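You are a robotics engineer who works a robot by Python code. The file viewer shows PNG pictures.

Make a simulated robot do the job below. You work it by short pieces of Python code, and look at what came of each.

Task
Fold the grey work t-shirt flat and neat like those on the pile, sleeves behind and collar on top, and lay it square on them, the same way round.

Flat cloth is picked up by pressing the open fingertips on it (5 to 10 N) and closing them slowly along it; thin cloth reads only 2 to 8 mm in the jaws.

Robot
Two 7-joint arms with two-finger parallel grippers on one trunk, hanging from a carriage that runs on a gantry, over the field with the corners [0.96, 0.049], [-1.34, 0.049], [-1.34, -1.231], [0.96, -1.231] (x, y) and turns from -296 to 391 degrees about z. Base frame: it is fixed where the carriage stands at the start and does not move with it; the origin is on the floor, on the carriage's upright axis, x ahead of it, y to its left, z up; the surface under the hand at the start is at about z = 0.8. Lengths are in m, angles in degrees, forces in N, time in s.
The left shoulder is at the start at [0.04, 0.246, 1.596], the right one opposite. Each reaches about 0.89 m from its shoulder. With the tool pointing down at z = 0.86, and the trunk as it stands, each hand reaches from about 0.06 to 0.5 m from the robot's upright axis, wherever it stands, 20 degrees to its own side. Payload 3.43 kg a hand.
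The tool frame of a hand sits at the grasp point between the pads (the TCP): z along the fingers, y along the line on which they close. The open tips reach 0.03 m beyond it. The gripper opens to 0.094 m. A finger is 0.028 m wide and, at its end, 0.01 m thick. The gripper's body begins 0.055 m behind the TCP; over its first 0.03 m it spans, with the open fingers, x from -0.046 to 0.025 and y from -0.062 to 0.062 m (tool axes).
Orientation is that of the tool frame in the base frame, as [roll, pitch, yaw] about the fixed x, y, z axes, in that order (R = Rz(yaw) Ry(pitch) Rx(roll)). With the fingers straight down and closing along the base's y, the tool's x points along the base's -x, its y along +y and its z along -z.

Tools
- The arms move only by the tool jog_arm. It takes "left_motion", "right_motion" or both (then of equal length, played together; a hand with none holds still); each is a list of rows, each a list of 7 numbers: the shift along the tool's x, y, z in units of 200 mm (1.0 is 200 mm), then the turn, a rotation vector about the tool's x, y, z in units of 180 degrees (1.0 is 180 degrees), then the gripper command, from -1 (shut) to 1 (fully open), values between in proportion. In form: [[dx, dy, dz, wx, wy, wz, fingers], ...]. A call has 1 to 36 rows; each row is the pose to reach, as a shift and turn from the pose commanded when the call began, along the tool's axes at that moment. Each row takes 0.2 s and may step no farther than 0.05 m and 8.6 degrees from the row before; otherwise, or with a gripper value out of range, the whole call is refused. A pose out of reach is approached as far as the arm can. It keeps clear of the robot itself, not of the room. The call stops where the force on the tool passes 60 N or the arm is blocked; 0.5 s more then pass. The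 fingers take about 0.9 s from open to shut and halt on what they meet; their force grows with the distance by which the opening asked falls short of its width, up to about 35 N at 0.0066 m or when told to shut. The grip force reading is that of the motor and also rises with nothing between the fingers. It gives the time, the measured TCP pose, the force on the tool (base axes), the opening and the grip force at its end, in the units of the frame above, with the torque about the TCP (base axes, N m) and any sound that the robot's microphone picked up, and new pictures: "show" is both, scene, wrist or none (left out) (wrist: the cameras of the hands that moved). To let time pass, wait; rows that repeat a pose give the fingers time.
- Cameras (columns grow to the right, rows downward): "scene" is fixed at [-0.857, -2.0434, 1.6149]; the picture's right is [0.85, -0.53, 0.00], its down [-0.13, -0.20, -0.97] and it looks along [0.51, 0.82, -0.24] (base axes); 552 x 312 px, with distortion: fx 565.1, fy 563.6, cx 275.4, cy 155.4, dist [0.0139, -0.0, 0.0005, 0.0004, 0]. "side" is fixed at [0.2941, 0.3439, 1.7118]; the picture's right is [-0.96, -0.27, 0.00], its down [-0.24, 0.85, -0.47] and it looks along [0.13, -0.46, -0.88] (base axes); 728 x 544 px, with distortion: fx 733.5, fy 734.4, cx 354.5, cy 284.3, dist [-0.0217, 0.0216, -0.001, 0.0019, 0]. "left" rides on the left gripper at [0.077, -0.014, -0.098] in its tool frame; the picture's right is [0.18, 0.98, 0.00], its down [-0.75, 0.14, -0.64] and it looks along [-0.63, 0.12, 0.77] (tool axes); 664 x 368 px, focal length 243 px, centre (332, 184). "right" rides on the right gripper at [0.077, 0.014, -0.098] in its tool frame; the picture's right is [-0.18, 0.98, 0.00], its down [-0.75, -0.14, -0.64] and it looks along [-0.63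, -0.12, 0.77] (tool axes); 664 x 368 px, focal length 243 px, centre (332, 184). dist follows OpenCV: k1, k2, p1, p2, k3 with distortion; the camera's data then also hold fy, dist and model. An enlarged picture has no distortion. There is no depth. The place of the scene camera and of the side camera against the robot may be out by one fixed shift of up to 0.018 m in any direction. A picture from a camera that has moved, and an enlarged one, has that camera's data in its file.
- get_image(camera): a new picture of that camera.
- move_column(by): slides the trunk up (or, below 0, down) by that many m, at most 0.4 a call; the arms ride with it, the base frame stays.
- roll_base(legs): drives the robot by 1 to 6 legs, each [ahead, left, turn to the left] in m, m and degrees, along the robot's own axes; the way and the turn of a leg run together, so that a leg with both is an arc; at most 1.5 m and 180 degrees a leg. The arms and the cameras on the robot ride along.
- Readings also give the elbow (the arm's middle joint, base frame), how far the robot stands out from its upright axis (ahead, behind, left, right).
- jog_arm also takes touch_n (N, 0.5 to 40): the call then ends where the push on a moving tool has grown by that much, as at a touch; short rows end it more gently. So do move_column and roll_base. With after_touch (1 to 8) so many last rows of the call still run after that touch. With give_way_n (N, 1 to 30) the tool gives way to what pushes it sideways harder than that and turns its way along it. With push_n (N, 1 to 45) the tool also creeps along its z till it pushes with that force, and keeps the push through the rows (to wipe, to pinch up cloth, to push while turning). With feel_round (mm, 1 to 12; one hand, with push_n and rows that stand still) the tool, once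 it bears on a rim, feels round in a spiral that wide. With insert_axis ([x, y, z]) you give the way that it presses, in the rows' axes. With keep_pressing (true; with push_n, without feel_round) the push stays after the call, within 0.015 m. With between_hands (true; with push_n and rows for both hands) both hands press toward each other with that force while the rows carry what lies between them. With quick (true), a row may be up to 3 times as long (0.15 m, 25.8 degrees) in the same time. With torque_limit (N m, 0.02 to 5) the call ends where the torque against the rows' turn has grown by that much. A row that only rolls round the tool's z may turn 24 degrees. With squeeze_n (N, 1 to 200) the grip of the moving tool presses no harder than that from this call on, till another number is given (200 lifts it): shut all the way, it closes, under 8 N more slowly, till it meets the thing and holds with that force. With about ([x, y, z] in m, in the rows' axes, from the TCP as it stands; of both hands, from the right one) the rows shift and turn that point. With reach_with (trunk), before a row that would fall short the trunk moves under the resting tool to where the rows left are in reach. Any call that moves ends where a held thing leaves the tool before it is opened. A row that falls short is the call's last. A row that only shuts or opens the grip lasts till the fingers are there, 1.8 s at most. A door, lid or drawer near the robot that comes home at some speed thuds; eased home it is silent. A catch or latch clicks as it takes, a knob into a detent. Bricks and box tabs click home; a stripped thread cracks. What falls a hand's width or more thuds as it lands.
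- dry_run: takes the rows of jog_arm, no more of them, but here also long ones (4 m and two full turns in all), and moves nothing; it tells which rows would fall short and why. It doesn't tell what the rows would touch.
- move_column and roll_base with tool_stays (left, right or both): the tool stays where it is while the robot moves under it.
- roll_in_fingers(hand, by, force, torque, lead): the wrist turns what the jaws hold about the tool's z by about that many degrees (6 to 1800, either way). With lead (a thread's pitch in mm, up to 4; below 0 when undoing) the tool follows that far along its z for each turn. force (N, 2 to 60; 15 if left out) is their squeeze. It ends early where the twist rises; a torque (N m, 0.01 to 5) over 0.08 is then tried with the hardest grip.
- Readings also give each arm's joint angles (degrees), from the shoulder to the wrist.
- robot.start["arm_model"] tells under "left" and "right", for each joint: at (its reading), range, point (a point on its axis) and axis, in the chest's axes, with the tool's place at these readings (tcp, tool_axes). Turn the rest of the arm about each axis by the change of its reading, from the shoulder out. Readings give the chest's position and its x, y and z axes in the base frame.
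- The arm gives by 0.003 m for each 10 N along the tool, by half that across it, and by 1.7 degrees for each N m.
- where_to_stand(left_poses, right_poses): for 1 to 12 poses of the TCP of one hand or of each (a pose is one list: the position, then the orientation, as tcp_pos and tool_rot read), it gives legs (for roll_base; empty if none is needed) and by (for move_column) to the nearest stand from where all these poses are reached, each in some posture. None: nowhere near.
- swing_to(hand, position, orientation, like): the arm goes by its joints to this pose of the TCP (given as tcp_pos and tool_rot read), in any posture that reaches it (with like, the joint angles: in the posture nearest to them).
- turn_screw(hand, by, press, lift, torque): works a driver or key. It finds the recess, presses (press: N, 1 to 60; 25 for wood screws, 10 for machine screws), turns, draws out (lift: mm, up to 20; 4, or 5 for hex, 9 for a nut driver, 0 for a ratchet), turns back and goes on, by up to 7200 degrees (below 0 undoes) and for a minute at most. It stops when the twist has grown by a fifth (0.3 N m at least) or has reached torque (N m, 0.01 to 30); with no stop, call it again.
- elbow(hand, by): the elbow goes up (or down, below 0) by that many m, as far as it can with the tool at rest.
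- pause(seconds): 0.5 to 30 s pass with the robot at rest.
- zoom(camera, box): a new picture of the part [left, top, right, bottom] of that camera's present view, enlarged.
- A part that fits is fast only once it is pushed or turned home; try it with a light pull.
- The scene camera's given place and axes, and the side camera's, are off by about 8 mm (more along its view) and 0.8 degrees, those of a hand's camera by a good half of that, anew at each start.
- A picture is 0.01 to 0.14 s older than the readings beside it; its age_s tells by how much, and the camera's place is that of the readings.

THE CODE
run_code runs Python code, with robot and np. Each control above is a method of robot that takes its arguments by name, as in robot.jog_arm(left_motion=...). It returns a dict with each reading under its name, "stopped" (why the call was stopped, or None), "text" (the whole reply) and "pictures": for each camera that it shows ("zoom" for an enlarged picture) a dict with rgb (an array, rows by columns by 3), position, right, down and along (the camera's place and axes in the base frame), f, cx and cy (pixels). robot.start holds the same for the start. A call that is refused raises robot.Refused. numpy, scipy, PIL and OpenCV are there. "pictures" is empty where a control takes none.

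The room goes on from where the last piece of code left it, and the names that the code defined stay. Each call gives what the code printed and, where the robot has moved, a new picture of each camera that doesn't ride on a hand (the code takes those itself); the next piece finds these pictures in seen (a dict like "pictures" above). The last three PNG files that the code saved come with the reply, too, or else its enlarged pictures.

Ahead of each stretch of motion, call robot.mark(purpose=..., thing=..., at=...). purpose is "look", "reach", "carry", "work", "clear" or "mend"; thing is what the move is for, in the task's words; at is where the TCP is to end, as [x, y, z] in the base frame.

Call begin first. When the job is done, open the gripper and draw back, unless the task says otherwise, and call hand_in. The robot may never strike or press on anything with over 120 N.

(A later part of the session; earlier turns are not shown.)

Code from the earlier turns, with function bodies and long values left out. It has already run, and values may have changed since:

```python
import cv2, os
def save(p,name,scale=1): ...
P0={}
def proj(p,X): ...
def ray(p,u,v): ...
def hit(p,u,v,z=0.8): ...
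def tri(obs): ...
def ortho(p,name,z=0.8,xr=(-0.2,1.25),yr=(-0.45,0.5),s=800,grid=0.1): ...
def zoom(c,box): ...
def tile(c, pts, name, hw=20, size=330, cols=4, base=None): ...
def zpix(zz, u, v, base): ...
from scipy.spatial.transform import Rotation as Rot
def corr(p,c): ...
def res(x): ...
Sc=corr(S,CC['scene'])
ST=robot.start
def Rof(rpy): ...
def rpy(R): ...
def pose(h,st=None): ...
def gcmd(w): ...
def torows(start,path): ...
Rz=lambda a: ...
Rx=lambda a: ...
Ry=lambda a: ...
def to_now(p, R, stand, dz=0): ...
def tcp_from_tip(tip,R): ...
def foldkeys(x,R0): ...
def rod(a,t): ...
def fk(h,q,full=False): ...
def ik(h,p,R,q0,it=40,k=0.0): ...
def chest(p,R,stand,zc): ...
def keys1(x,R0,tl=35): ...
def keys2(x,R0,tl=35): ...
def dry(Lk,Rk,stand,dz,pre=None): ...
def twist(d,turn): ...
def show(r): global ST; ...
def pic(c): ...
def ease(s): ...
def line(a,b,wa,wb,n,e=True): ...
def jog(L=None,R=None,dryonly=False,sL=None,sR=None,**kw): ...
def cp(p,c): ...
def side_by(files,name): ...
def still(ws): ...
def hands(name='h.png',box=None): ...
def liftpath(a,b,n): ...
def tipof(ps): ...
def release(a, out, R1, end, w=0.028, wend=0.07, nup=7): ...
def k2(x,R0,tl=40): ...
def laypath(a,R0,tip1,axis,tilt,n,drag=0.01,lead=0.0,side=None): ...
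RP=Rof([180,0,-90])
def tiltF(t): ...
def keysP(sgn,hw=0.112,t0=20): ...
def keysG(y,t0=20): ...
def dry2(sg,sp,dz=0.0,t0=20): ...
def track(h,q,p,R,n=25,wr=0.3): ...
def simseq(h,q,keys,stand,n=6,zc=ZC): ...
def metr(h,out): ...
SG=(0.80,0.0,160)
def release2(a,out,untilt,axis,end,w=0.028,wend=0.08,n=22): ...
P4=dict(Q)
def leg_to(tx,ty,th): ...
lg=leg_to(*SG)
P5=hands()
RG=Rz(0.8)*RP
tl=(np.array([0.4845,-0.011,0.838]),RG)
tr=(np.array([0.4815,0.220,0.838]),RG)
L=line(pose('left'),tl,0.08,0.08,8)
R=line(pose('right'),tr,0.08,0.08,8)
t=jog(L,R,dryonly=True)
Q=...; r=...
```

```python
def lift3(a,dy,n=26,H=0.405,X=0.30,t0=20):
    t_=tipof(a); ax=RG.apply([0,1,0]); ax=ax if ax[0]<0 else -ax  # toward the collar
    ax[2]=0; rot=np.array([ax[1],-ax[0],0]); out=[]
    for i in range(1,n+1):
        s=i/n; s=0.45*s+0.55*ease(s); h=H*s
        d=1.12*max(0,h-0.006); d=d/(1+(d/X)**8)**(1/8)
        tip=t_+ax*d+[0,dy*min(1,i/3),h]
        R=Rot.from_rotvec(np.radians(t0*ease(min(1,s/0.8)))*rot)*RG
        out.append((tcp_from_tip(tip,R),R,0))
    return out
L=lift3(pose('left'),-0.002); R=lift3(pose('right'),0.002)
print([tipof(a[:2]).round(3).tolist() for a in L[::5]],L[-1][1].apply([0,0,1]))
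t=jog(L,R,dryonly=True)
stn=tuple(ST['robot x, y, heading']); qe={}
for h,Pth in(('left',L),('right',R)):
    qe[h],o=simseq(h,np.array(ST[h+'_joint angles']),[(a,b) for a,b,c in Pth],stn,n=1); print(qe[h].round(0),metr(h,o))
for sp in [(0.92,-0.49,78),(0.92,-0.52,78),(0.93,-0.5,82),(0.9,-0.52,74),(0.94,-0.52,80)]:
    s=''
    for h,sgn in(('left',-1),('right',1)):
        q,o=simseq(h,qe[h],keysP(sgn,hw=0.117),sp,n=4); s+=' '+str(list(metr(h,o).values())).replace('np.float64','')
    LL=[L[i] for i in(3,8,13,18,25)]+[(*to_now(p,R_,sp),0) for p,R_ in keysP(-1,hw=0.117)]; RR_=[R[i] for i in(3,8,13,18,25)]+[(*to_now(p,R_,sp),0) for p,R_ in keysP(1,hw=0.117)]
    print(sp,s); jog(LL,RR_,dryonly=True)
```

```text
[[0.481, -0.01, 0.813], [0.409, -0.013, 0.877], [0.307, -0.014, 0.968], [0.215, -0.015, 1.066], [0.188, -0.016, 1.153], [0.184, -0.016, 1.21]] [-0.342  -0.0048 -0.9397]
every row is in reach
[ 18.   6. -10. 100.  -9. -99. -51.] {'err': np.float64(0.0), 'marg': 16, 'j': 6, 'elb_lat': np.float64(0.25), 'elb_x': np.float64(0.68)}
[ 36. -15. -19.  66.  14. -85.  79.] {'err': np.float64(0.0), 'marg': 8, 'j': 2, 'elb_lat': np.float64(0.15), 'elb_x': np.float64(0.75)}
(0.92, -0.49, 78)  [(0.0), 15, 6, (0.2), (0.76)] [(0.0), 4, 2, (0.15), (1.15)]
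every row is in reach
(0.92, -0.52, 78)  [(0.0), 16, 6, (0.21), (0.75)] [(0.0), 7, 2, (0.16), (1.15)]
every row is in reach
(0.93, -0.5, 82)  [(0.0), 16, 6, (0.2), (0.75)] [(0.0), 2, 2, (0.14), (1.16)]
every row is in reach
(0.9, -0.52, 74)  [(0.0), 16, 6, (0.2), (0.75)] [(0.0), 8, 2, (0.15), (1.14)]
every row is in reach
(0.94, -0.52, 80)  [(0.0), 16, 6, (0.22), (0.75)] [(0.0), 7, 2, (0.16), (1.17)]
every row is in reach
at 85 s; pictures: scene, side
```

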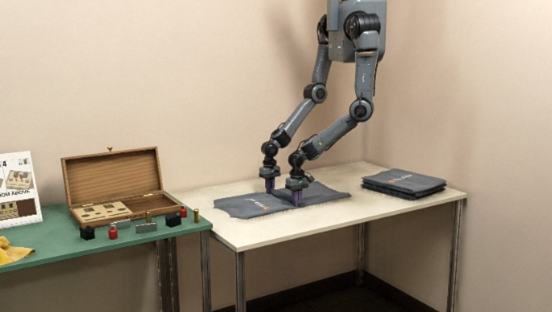

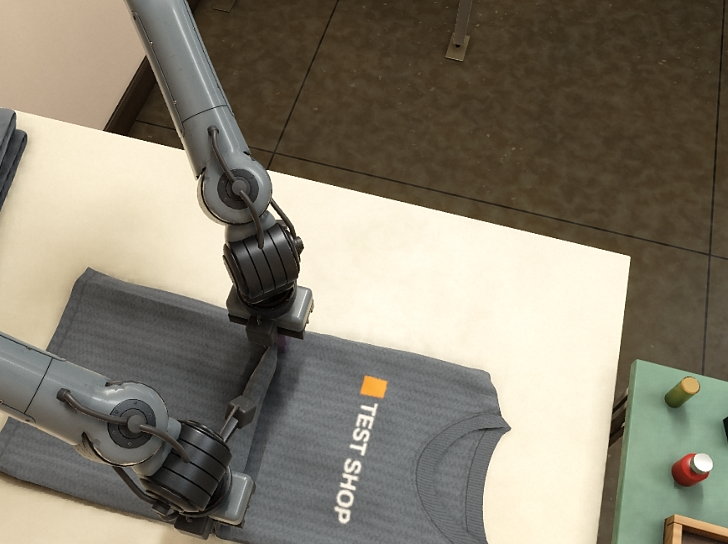

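```python
robot.mark(purpose='work',thing='grey work t-shirt',at=list(map(float,L[-1][0])))
jog(L,R)
Q=hands()
save(zoom('scene',[160,70,340,220]),'z.png',2)
```

```text
t 90.9 stopped None base [0.8005, -0.0011, 160.0] chest z 1.5958
  left [0.196, -0.0143, 1.2338] [160.3, -0.3, -89.0] F [0.0, -1.4, -1.1] open 0.0082 grip 34.9 q [18.3, 5.4, -9.2, 99.0, -11.4, -99.4, -49.7]
  right [0.1943, 0.2184, 1.2364] [160.1, 0.2, -89.4] F [-0.7, -1.7, -2.8] open 0.0086 grip 35.1 q [36.1, -14.3, -19.7, 66.9, 9.5, -85.4, 84.0]
  >> ["left joints allow a turn about the tool's z of: [160.0, -280.0]", "right joints allow a turn about the tool's z of: [50.0, -360.0]"]
at 92 s; pictures: scene, side, h.png, z.png
```

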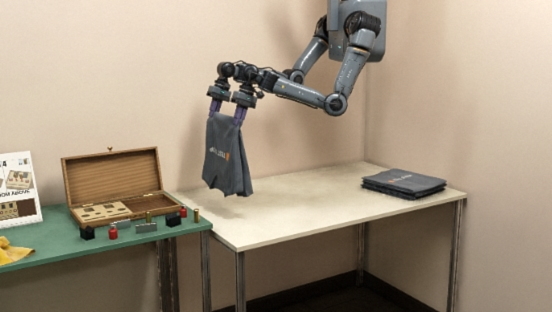

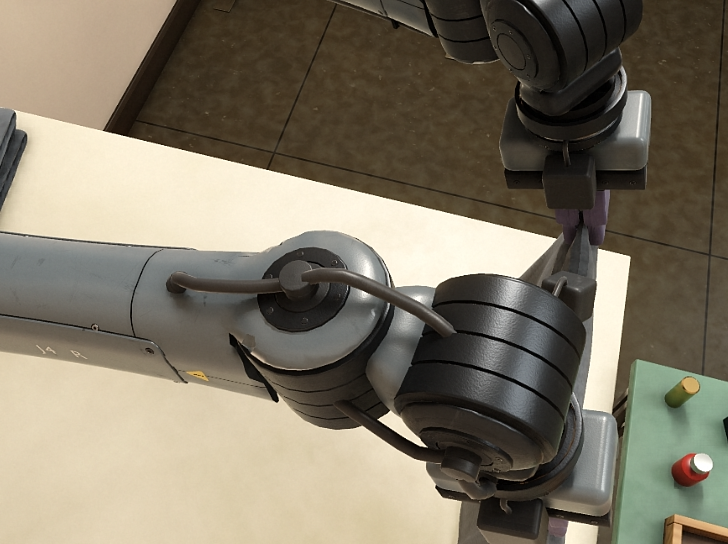

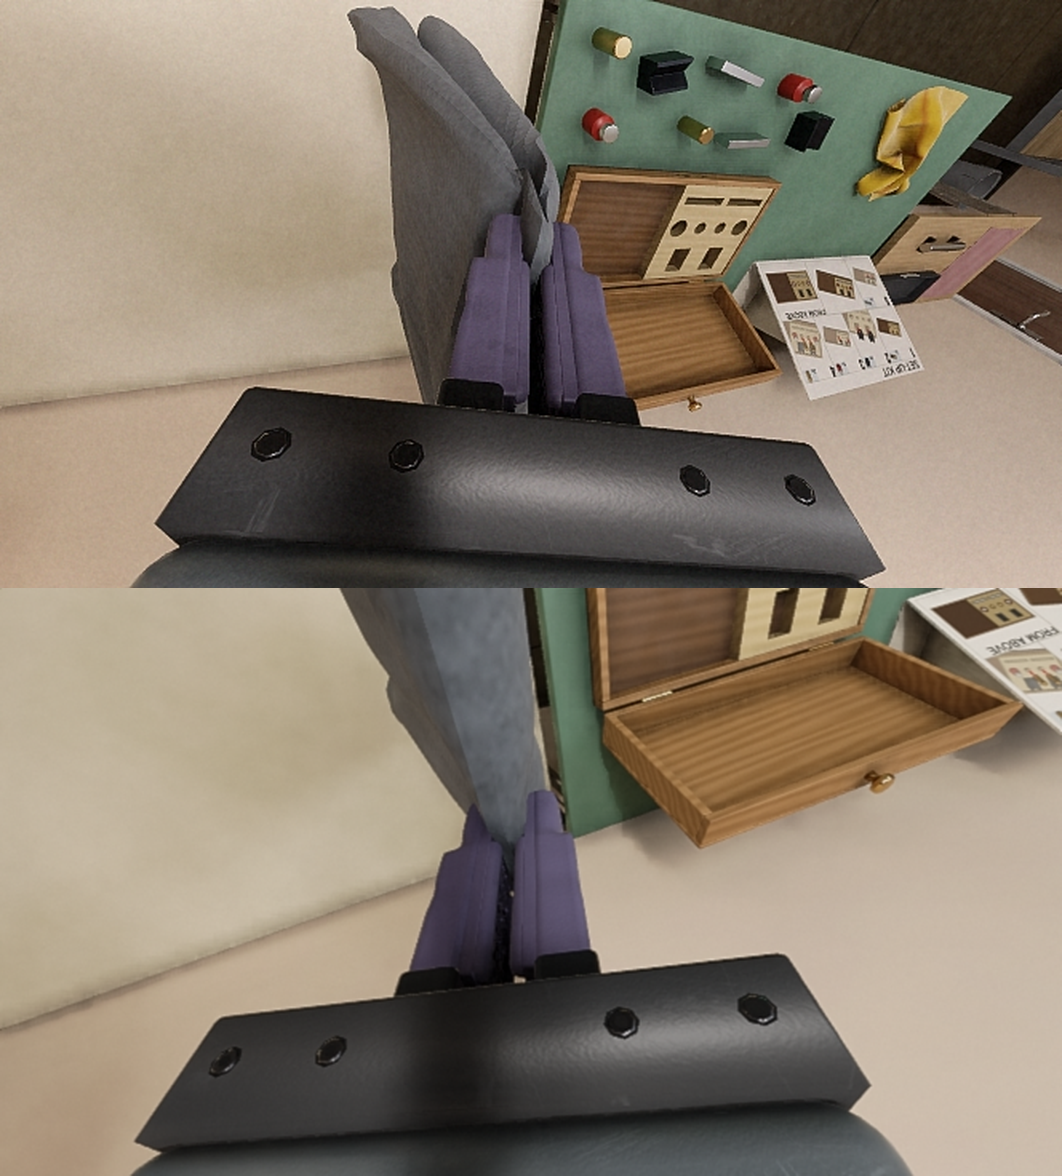

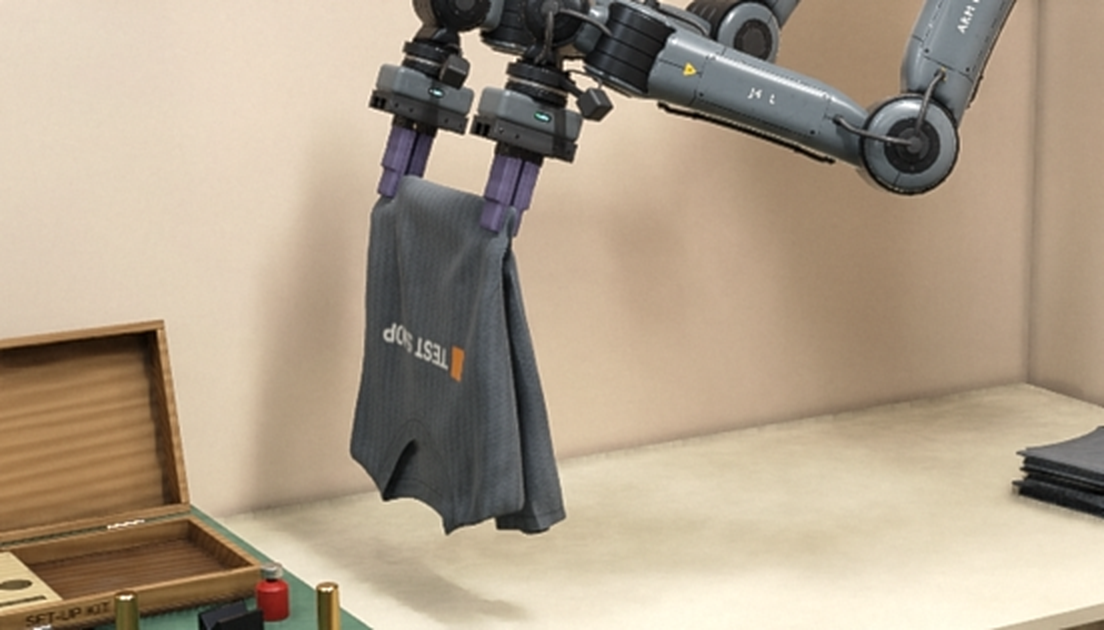

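```python
def plan_legs(way):
    x,y,h=ST['robot x, y, heading']; legs=[]; tr_=[]
    for tx,ty,th in way:
        d=Rz(-h).apply([tx-x,ty-y,0])[:2]; lg=twist(d,th-h); legs.append(lg)
        for s in np.linspace(0.02,1,50):
            t=np.radians(lg[2]*s); Vm=np.array([[np.sin(t),-(1-np.cos(t))],[1-np.cos(t),np.sin(t)]])/t*s
            dd=Rz(h).apply(np.r_[Vm@lg[:2],0]); tr_.append((x+dd[0],y+dd[1],h+lg[2]*s))
        x,y,h=tx,ty,th
    return legs,np.array(tr_)
x0,y0,h0=ST['robot x, y, heading']
rel={k:Rz(-h0).apply(np.array(ST[k])-[x0,y0,0]) for k in('left_tcp_pos','right_tcp_pos','right_elbow')}; rel['rsh']=np.array([0.04,-0.31,1.6])
for way in ([(0.92,-0.52,79.3)],[(0.81,-0.29,128),(0.92,-0.52,79.3)],[(0.80,-0.33,125),(0.92,-0.52,79.3)]):
    legs,tr_=plan_legs(way); print(np.round(legs,3).tolist(),'base x max',tr_[:,0].max().round(3))
    for k,v in rel.items():
        W=np.array([Rz(h).apply(v)+[x,y,0] for x,y,h in tr_]); print('   ',k,'max x,y',W[:,0].max().round(3),W[:,1].max().round(3),'min x',W[:,0].min().round(3),'end',W[-1].round(3))
save(zoom('scene',[190,130,270,205]),'z.png',2)
save(zoom('left',[190,0,370,150]),'z2.png',1.5)
```

```text
[[-0.555, 0.166, -80.7]] base x max 0.966
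    left_tcp_pos max x,y 0.809 0.148 min x 0.205 end [0.809 0.074 1.234]
    right_tcp_pos max x,y 1.039 0.326 min x 0.21 end [1.039 0.114 1.236]
    right_elbow max x,y 1.119 0.229 min x 0.63 end [ 1.119 -0.298  1.35 ]
    rsh max x,y 1.263 0.295 min x 0.887 end [ 1.232 -0.538  1.6  ]
[[-0.18, 0.231, -32.0], [-0.257, -0.054, -48.7]] base x max 0.92
    left_tcp_pos max x,y 0.809 0.106 min x 0.198 end [0.809 0.074 1.234]
    right_tcp_pos max x,y 1.039 0.243 min x 0.199 end [1.039 0.114 1.236]
    right_elbow max x,y 1.119 0.227 min x 0.618 end [ 1.119 -0.298  1.35 ]
    rsh max x,y 1.232 0.298 min x 0.874 end [ 1.232 -0.538  1.6  ]
[[-0.203, 0.265, -35.0], [-0.217, -0.079, -45.7]] base x max 0.92
    left_tcp_pos max x,y 0.809 0.098 min x 0.198 end [0.809 0.074 1.234]
    right_tcp_pos max x,y 1.039 0.228 min x 0.199 end [1.039 0.114 1.236]
    right_elbow max x,y 1.119 0.227 min x 0.619 end [ 1.119 -0.298  1.35 ]
    rsh max x,y 1.232 0.297 min x 0.875 end [ 1.232 -0.538  1.6  ]
at 92 s; pictures: z.png, z2.png
```

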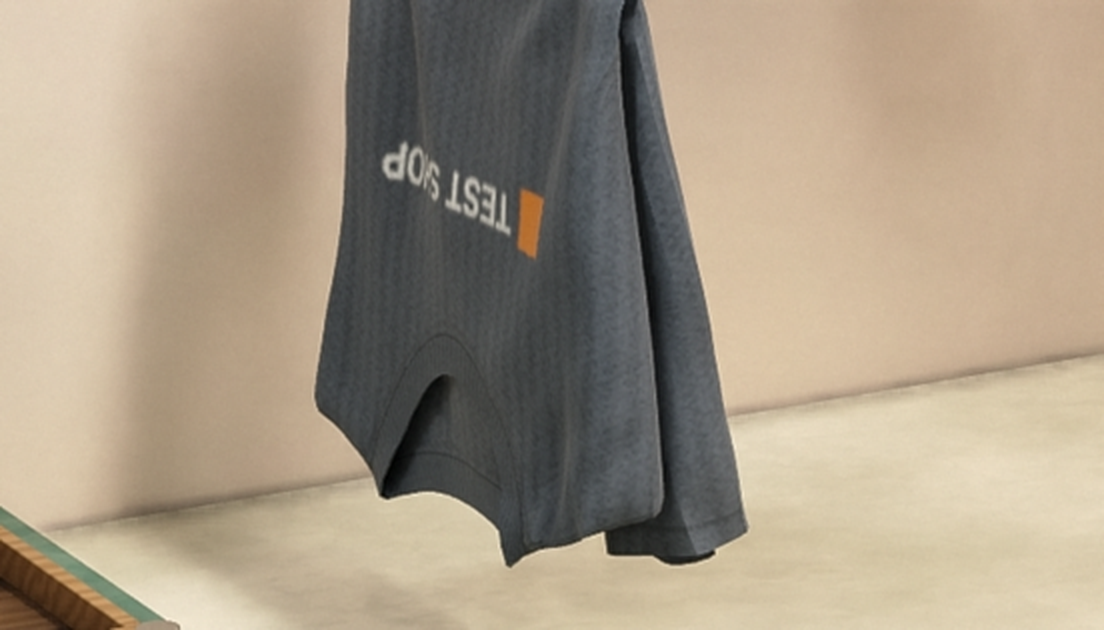

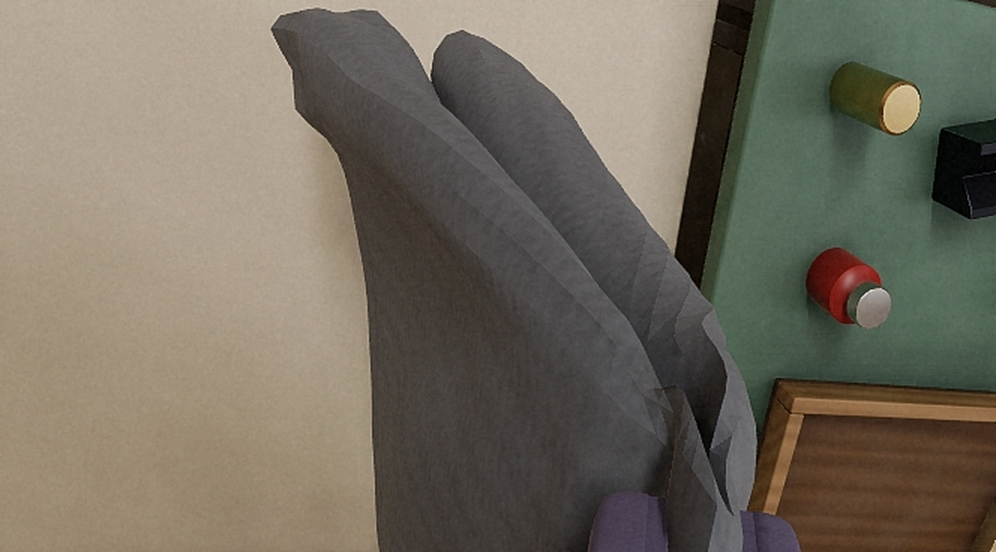

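```python
legs,tr_=plan_legs([(0.83,-0.28,125),(0.92,-0.52,78)])
robot.mark(purpose='carry',thing='grey work t-shirt',at=[0.82,0.075,1.234])
r=robot.roll_base(legs=legs); show(r); print(r['text'][-160:])
P6=hands()
save(zoom('scene',[290,60,480,210]),'z.png',2)
```

```text
t 96.0 stopped None base [0.922, -0.5237, 77.3] chest z 1.5958
  left [0.8297, 0.0793, 1.2342] [160.2, -0.3, -171.8] F [-1.2, -0.3, -0.9] open 0.0077 grip 33.4 q [18.2, 5.3, -9.1, 99.1, -11.5, -99.3, -49.9]
  right [1.0599, 0.1113, 1.2363] [160.0, 0.2, -171.8] F [0.2, -0.3, -0.7] open 0.0082 grip 33.5 q [36.0, -14.2, -19.8, 67.0, 9.4, -85.3, 83.9]
7.3]
stands out: [0.68, 0.09, 0.33, 0.32]
chest position: [0.9234, -0.5197, 1.5958]
chest axes: [[0.2185, 0.9758, 0.0], [-0.9758, 0.2185, 0.0], [0.0, 0.0, 1.0]]
at 97 s; pictures: scene, side, h.png, z.png
```

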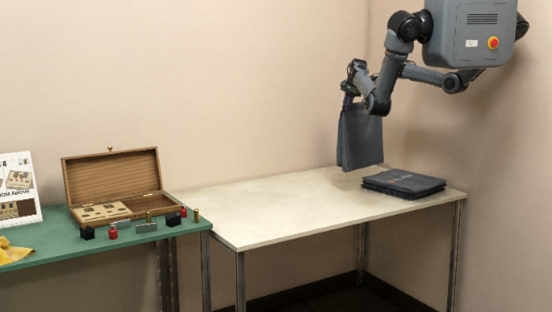

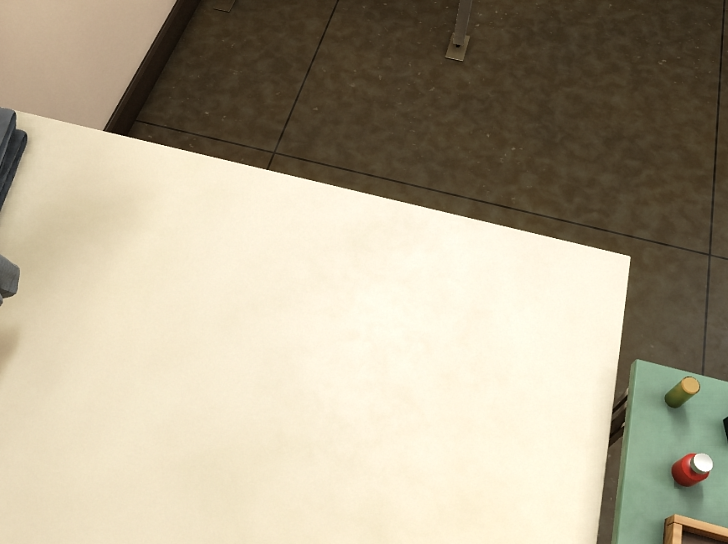

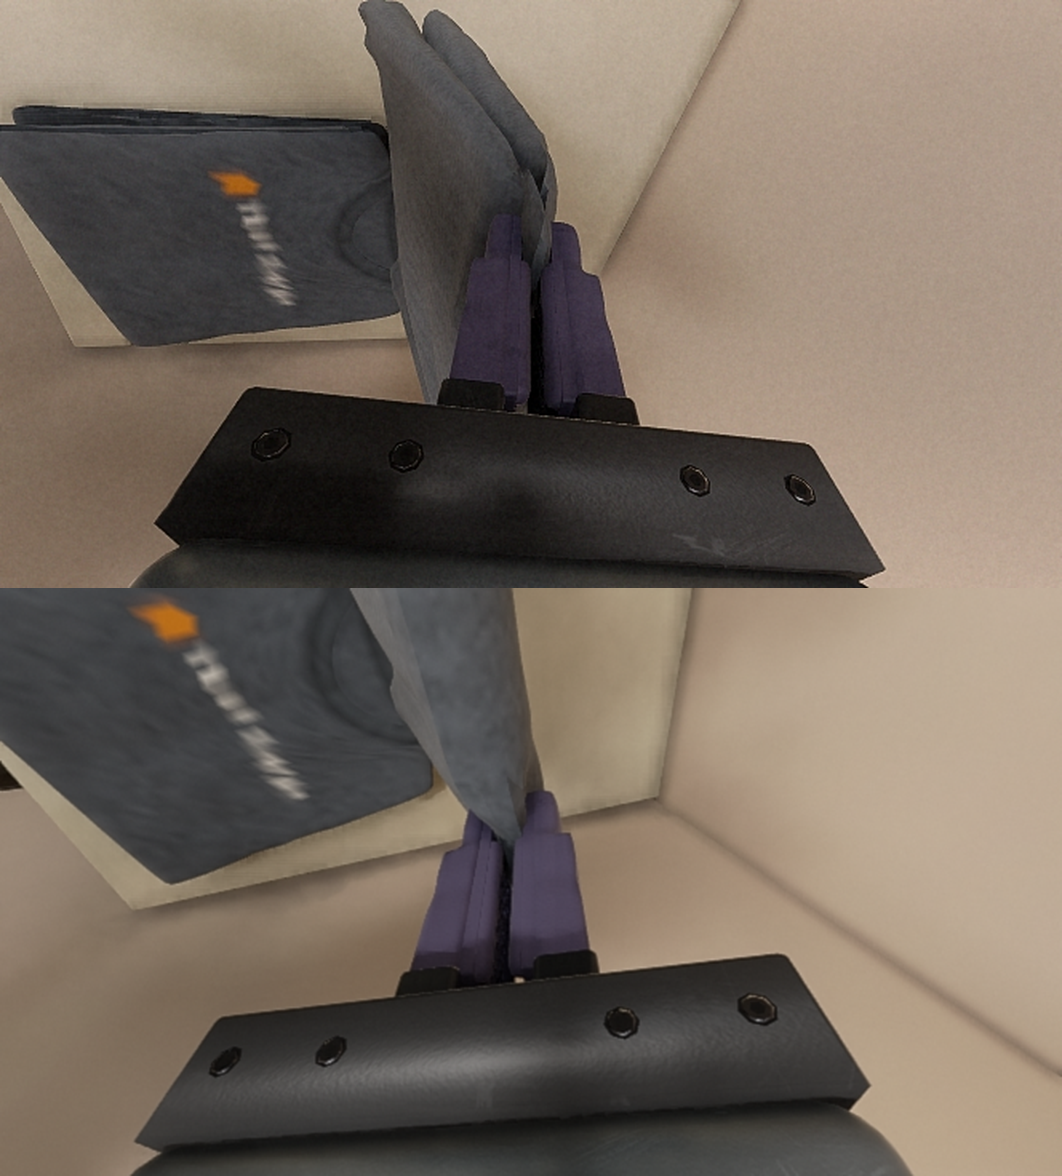

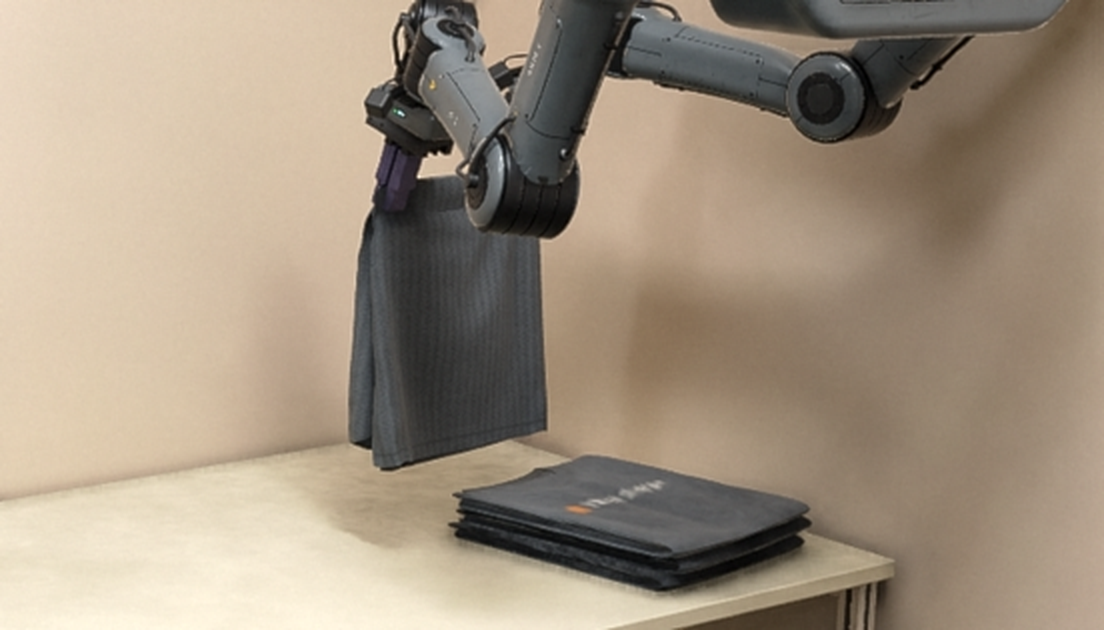

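```python
l6=cp(P6['left'],'left'); r6=cp(P6['right'],'right')
print('square',tri([(l6,237/1.6,184/1.6),(r6,168/1.6,(622-588)/1.6),(Sc,391.4,181.4),(cp(P0['right'],'right'),371.5,237.7)]))
print('near right',tri([(l6,134/1.6,346/1.6),(r6,171/1.6,(884-588)/1.6)]))
print('table corner',hit(l6,75/1.6,346/1.6,0.8),hit(r6,135/1.6,(909-588)/1.6,0.8),hit(r6,660/1.6,(798-588)/1.6,0.8))
ortho(l6,'tmp/a.png',z=0.857,xr=(0.87,1.32),yr=(-0.3,0.2),s=1500,grid=0.05)
ortho(r6,'tmp/b.png',z=0.857,xr=(0.87,1.32),yr=(-0.3,0.2),s=1500,grid=0.05)
side_by(['tmp/a.png','tmp/b.png'],'o1.png')
for f in('tmp/a.png','tmp/b.png'): os.remove(f)
zz=zoom('scene',[325,135,405,185]); save(zz,'z.png',2); Z6=cp(zz,'scene')
save(zoom('left',[190,0,370,200]),'z2.png',1.5)
```

```text
square (array([ 0.9961, -0.0695,  0.8573]), [array([-0. , -0.2]), array([1.2, 0.3]), array([-0. , -0.2]), array([-0.6, -0.1])])
near right (array([ 1.2364, -0.1963,  0.8566]), [array([ 0.8, -0.4]), array([-0.8,  0.5])])
table corner [ 1.2925 -0.2821  0.8   ] [ 1.2896 -0.2803  0.8   ] [1.2978 0.5029 0.8   ]
at 98 s; pictures: o1.png, z.png, z2.png
```

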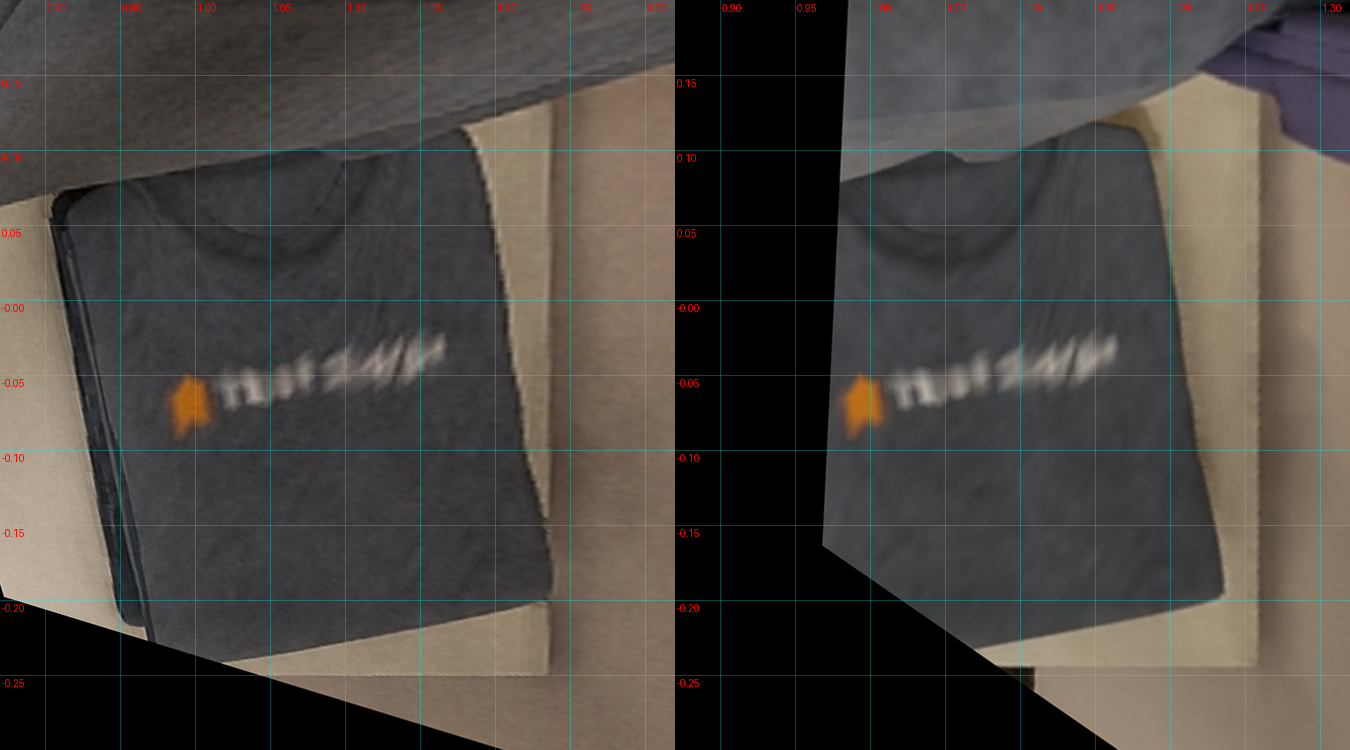

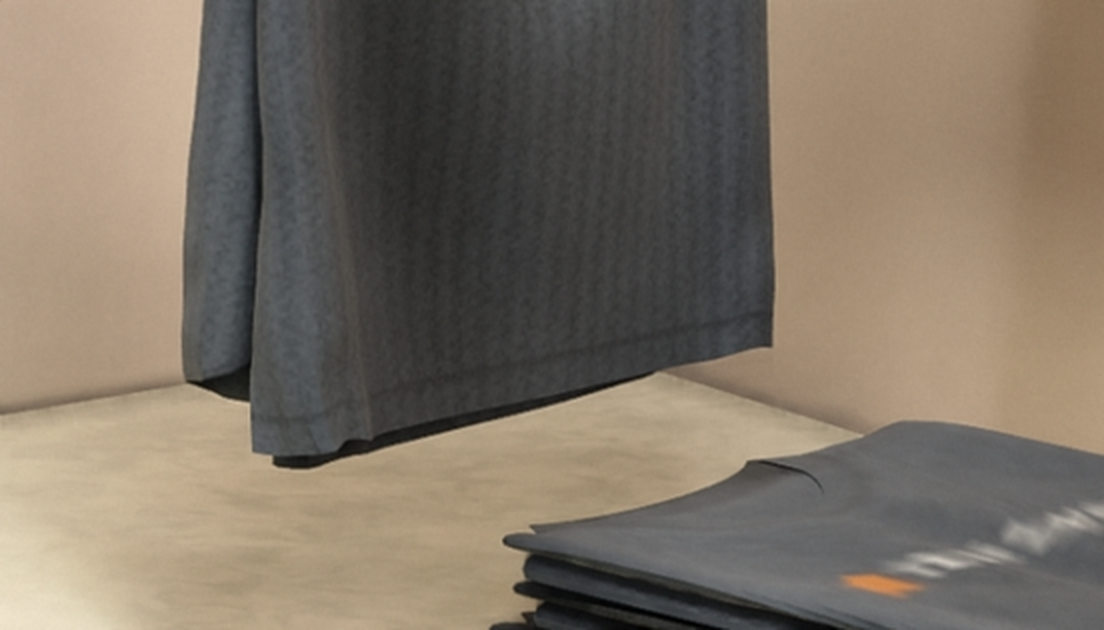

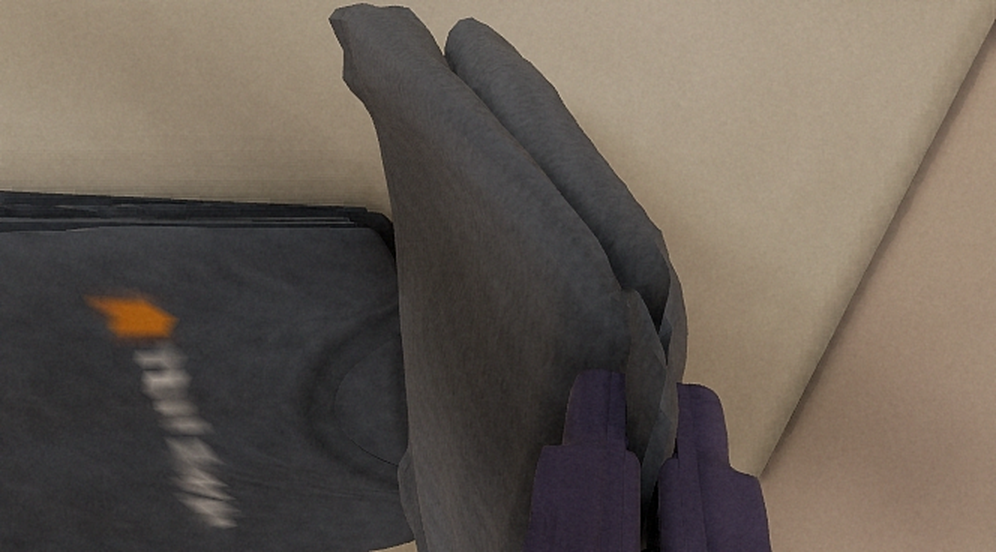

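```python
PA=10.5; U=np.array([-np.sin(np.radians(PA)),np.cos(np.radians(PA)),0]); V=np.array([U[1],-U[0],0]); PC=np.array([1.0753,-0.062,0]); RF=Rz(PA-90)*RP
tL=tipof(pose('left')); tR=tipof(pose('right')); mid=(tL+tR)/2; hv=(tR-tL); hv[2]=0; HW=np.linalg.norm(hv)/2; hv/=2*HW; hu=np.array([-hv[1],hv[0],0])
print('mid',mid,'HW',HW,'angle',np.degrees(np.arctan2(hv[1],hv[0])),'s,v',(mid-PC)@U,(mid-PC)@V)
l6=cp(pic('left'),'left')
for n,a,b in [('hem left',(252,453),(190+385/5.53,10/5.53+1)),('shoulder left',(187,380),(190+470/5.53,18/5.53))]:
    X,e=tri([(Z6,a[0]/2,a[1]/2),(l6,*b)]); print(n,X.round(3),e,'u',((X-mid)@hu).round(3),'v',((X-mid)@hv).round(3))
for uoff in(-0.035,-0.02,0):
    o,d=ray(Z6,772/2,346/2); k=((mid+hu*uoff-o)@hu)/(d@hu); X=o+k*d; print('hem right',uoff,X.round(3),'v',((X-mid)@hv).round(3))
from scipy.interpolate import PchipInterpolator
def both(tipmid,ang,tilt,hw):
    Rr=Rz(ang); v=Rr.apply([1,0,0]); R=Rot.from_rotvec(np.radians(tilt)*v)*Rz(ang-90)*RP
    return [(tcp_from_tip(tipmid+v*sg*hw,R),R,0) for sg in(-1,1)]
s0=(mid-PC)@U; v0=(mid-PC)@V; a0=np.degrees(np.arctan2(hv[1],hv[0]))
# row, s, v, z, tilt
KEY=np.array([[0,s0,v0,mid[2],20],[4,0.205,v0*0.55,1.203,20],[8,0.213,-0.008,1.183,20],[11,0.205,0,1.148,20],[15,0.135,0,1.125,22],[24,-0.02,0,0.972,32],[31,-0.115,0,0.881,40],[34,-0.139,0,0.874,40]])
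f=PchipInterpolator(KEY[:,0],KEY[:,1:]); L=[];R=[]
for i in range(1,35):
    s,v,z,tl_=f(i); a,b=both(PC+U*s+V*v+[0,0,z],a0+(PA-a0)*min(1,i/8),tl_,HW); L.append(a);R.append(b)
t=jog(L,R,dryonly=True)
stn=tuple(ST['robot x, y, heading'])
for h,Pth in(('left',L),('right',R)):
    q,o=simseq(h,np.array(ST[h+'_joint angles']),[(a,b) for a,b,c in Pth],stn,n=1); print(q.round(0),metr(h,o),Pth[-1][0])
```

```text
mid [0.9433 0.1054 1.207 ] HW 0.11632961709783927 angle 7.938496792401124 s,v 0.1886518686812587 -0.09926399093734169
hem left [0.791 0.075 0.906] [array([-8.3, -0.6]), array([-3.6,  3.3])] u -0.009 v -0.155
shoulder left [0.78  0.093 0.933] [array([-1.1, -0.2]), array([-0.5,  0.5])] u 0.011 v -0.164
hem right -0.035 [1.078 0.089 0.907] v 0.131
hem right -0.02 [1.094 0.106 0.901] v 0.149
hem right 0 [1.115 0.129 0.893] v 0.173
every row is in reach
[  20.   -1. -110.   53.   35.  -71.    9.] {'err': np.float64(0.0), 'marg': 17, 'j': 6, 'elb_lat': np.float64(0.21), 'elb_x': np.float64(0.75)} [ 0.9898 -0.2388  0.897 ]
[-13.  -5.  15.  71. -25. -22.  67.] {'err': np.float64(0.0), 'marg': 8, 'j': 2, 'elb_lat': np.float64(0.15), 'elb_x': np.float64(1.16)} [ 1.2185 -0.1964  0.897 ]
at 98 s; pictures: scene, side
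```

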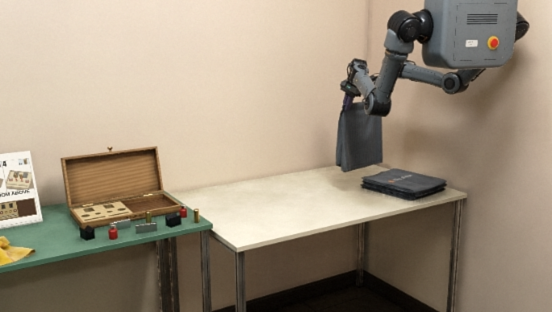

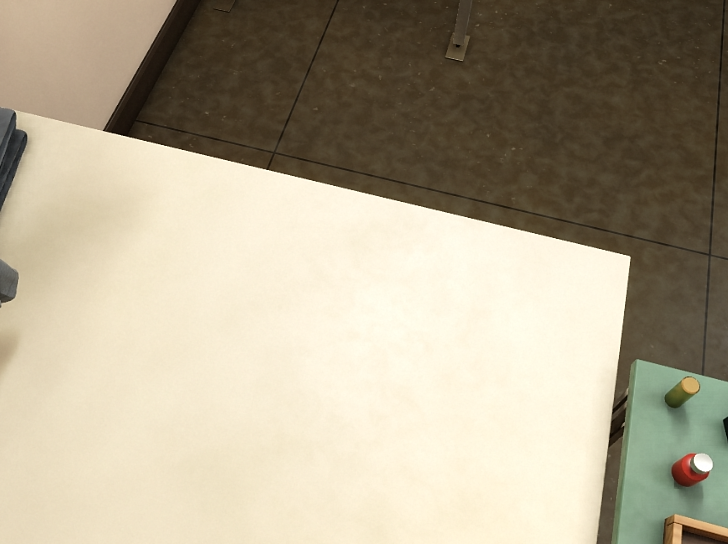

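```python
KEY=np.array([[0,s0,v0,mid[2],20],[4,0.205,v0*0.55,1.203,20],[8,0.213,-0.003,1.185,20],[12,0.205,0.007,1.148,20],[16,0.14,0.007,1.124,22],[19,0.09,0.006,1.08,25]])
f=PchipInterpolator(KEY[:,0],KEY[:,1:]); L=[];R=[]
for i in range(1,20):
    s,v,z,tl_=f(i); a,b=both(PC+U*s+V*v+[0,0,z],a0+(PA-a0)*min(1,i/8),tl_,HW+0.0005); L.append(a);R.append(b)
t=jog(L,R,dryonly=True)
if 'every row' in t:
    robot.mark(purpose='carry',thing='grey work t-shirt',at=[0.99,-0.239,0.897])
    r=jog(L,R); print(r['right_elbow'],r['left_elbow'])
    Q=hands()
    save(zoom('scene',[335,110,475,210]),'z.png',2)
```

```text
every row is in reach
t 102.7 stopped None base [0.922, -0.524, 77.3] chest z 1.5961
  left [0.953, -0.006, 1.1074] [155.1, 0.0, -169.5] F [-1.7, 1.8, -0.1] open 0.0077 grip 33.7 q [19.4, 13.2, -47.4, 89.4, 1.8, -84.3, -22.5]
  right [1.1821, 0.0359, 1.1072] [155.1, 0.0, -169.6] F [-0.1, 1.3, -1.8] open 0.0082 grip 33.4 q [16.4, -8.4, -2.3, 77.4, -2.8, -70.6, 72.8]
  >> ["left joints allow a turn about the tool's z of: [290.0, -160.0]", "right joints allow a turn about the tool's z of: [10.0, -360.0]"]
[1.15, -0.402, 1.283] [0.667, -0.287, 1.287]
at 103 s; pictures: scene, side, h.png, z.png
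```

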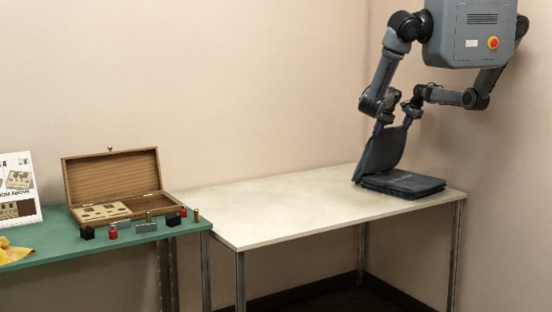

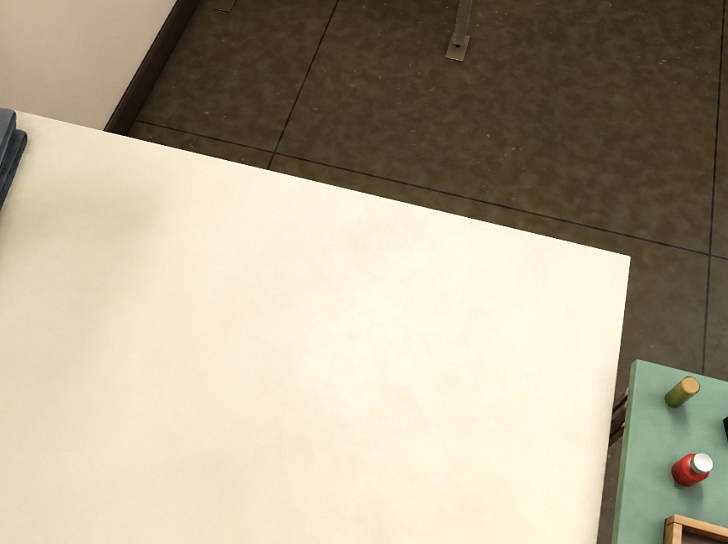

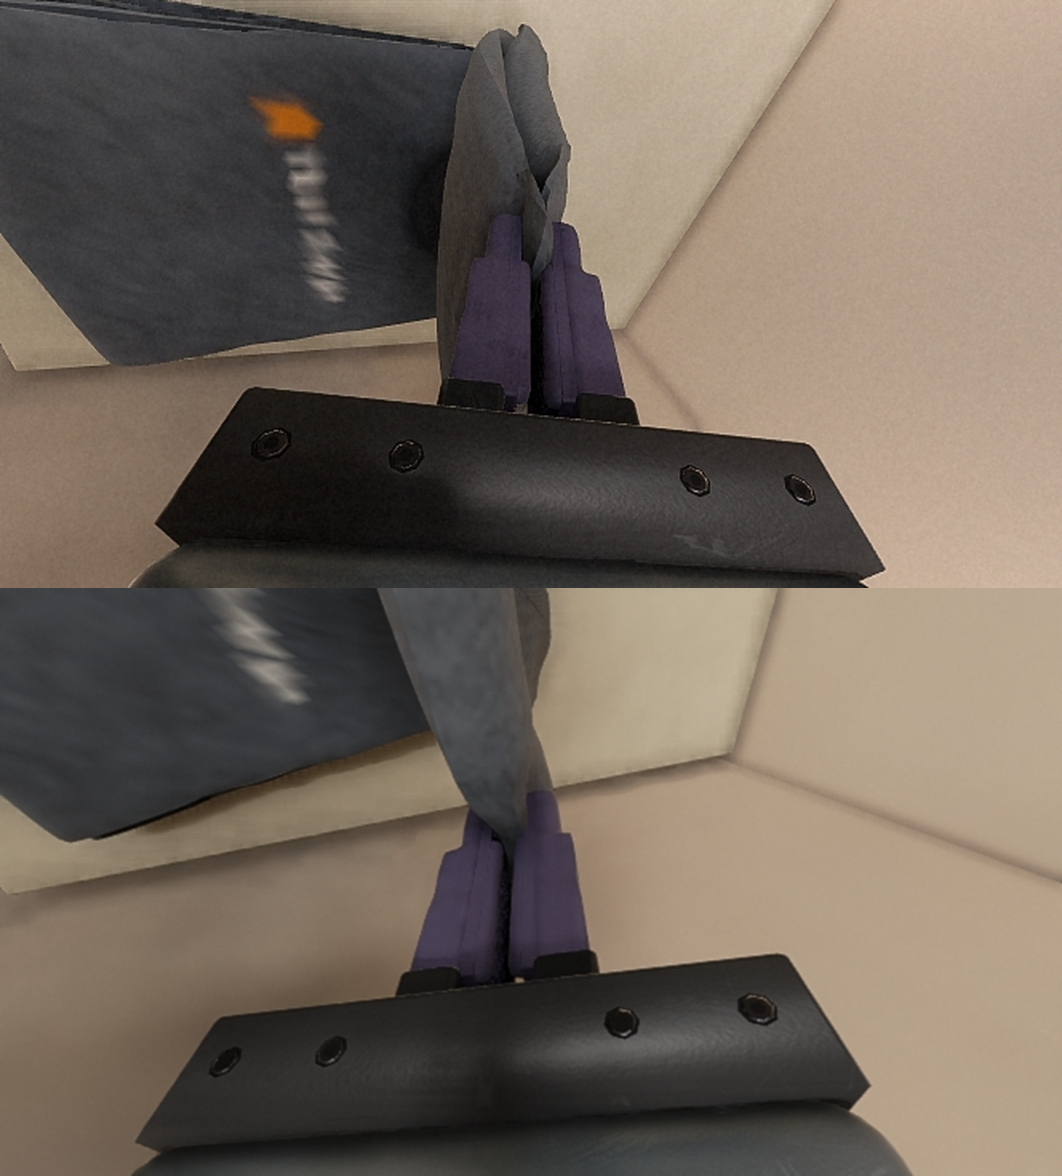

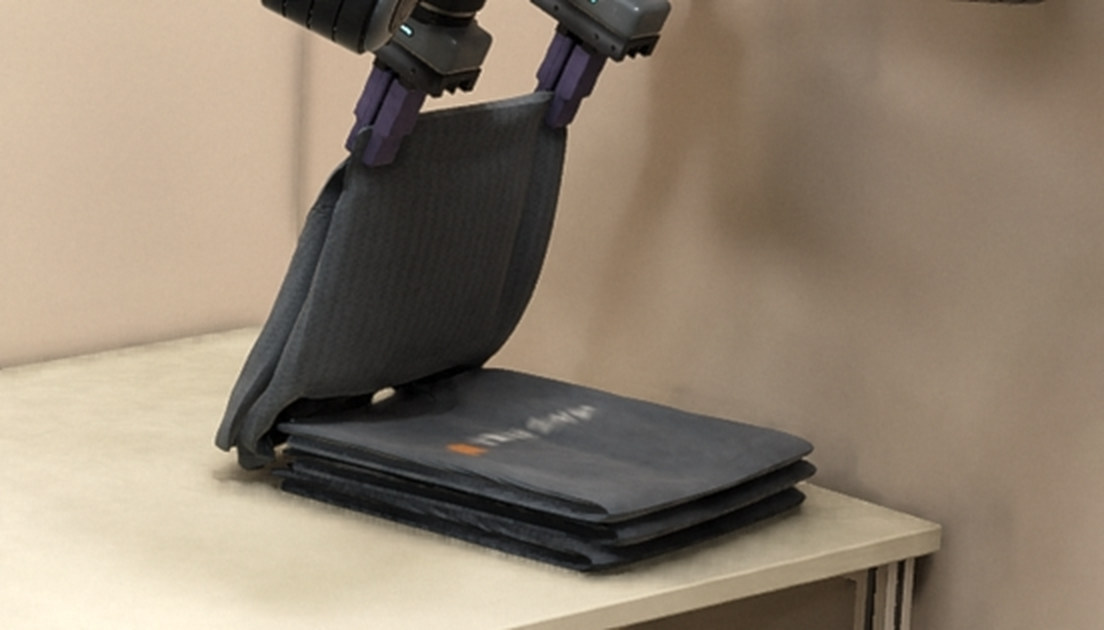

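```python
save(zoom('scene',[345,155,415,195]),'z.png',2)
save(zoom('left',[230,0,400,160]),'z2.png',1.5)
save(zoom('right',[200,0,380,130]),'z3.png',1.5)
```

```text
at 103 s; pictures: z.png, z2.png, z3.png
```

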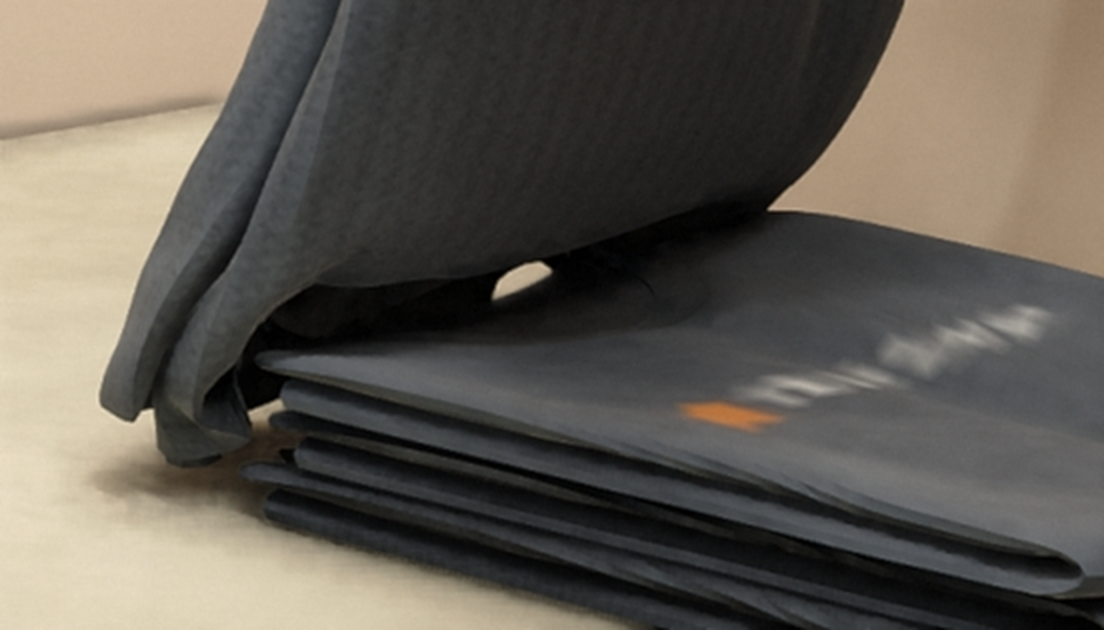

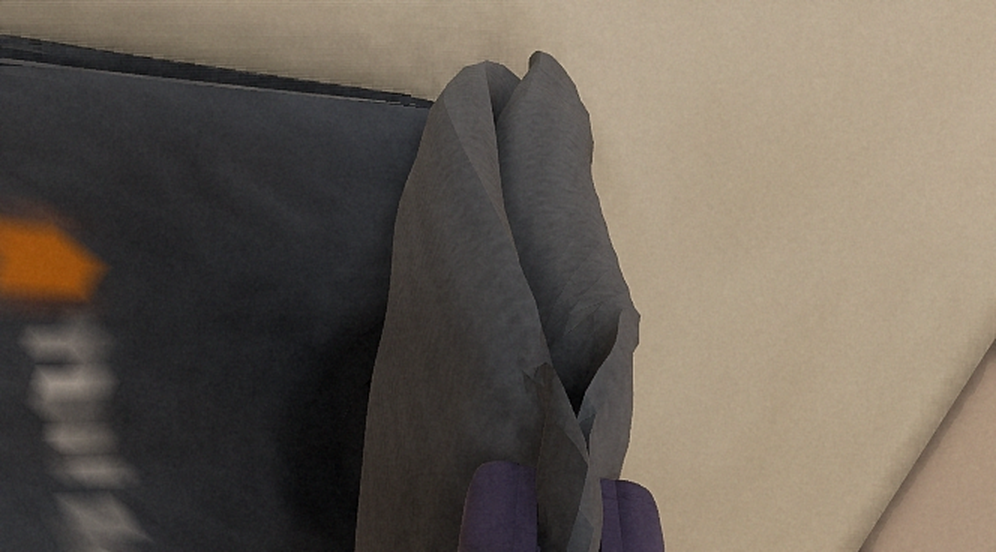

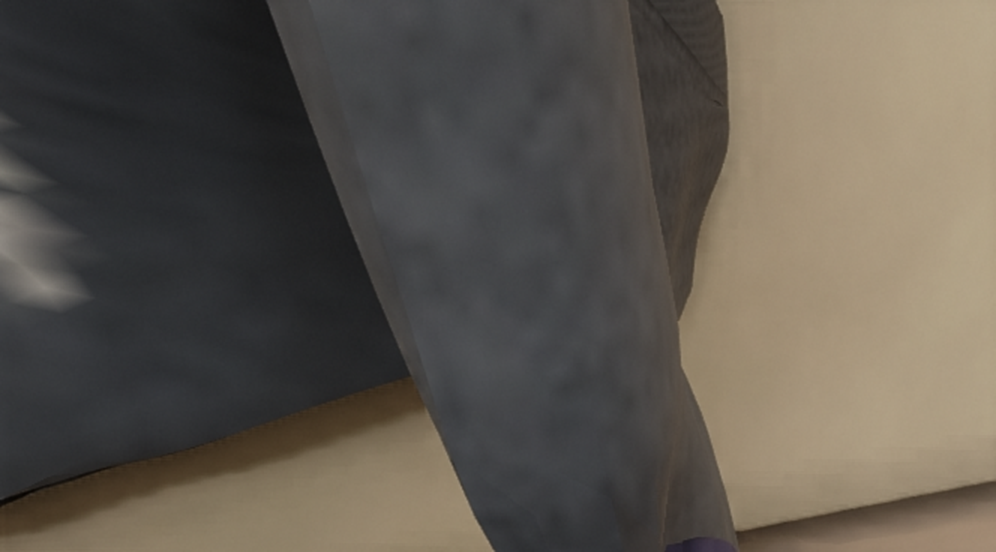

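```python
def sv():
    a=tipof(pose('left')); b=tipof(pose('right')); m=(a+b)/2; return np.array([(m-PC)@U,(m-PC)@V,m[2]])
c=sv(); print(c)
KEY=np.array([[0,*c,25],[3,0.066,0.007,1.06,27],[10,-0.025,0.007,0.974,34],[17,-0.112,0.005,0.892,40],[21,-0.136,0.003,0.880,40]])
f=PchipInterpolator(KEY[:,0],KEY[:,1:]); L=[];R=[]
for i in range(1,22):
    s,v,z,tl_=f(i); a,b=both(PC+U*s+V*v+[0,0,z],PA,tl_,HW+0.001); L.append(a);R.append(b)
t=jog(L,R,dryonly=True)
if 'every row' in t:
    r=jog(L,R); print(r['right_elbow'],r['left_elbow'],sv())
    Q=hands()
    save(zoom('scene',[345,140,465,210]),'z.png',2)
```

```text
[0.0897 0.0064 1.0801]
every row is in reach
t 107.9 stopped None base [0.922, -0.524, 77.3] chest z 1.5961
  left [0.991, -0.2347, 0.9033] [139.9, 0.1, -169.4] F [-1.0, 4.3, -0.3] open 0.0077 grip 32.8 q [21.2, -0.2, -111.0, 55.4, 33.7, -72.6, 10.6]
  right [1.2224, -0.1916, 0.9023] [140.0, 0.1, -169.4] F [-1.2, 2.4, -0.8] open 0.0079 grip 32.9 q [-13.1, -6.7, 18.0, 72.4, -26.1, -24.1, 65.2]
  >> ["left joints allow a turn about the tool's z of: [200.0, -120.0]", "right joints allow a turn about the tool's z of: [20.0, -360.0]"]
[1.133, -0.575, 1.261] [0.746, -0.324, 1.276] [-0.135   0.0033  0.8798]
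at 108 s; pictures: scene, side, h.png, z.png
```

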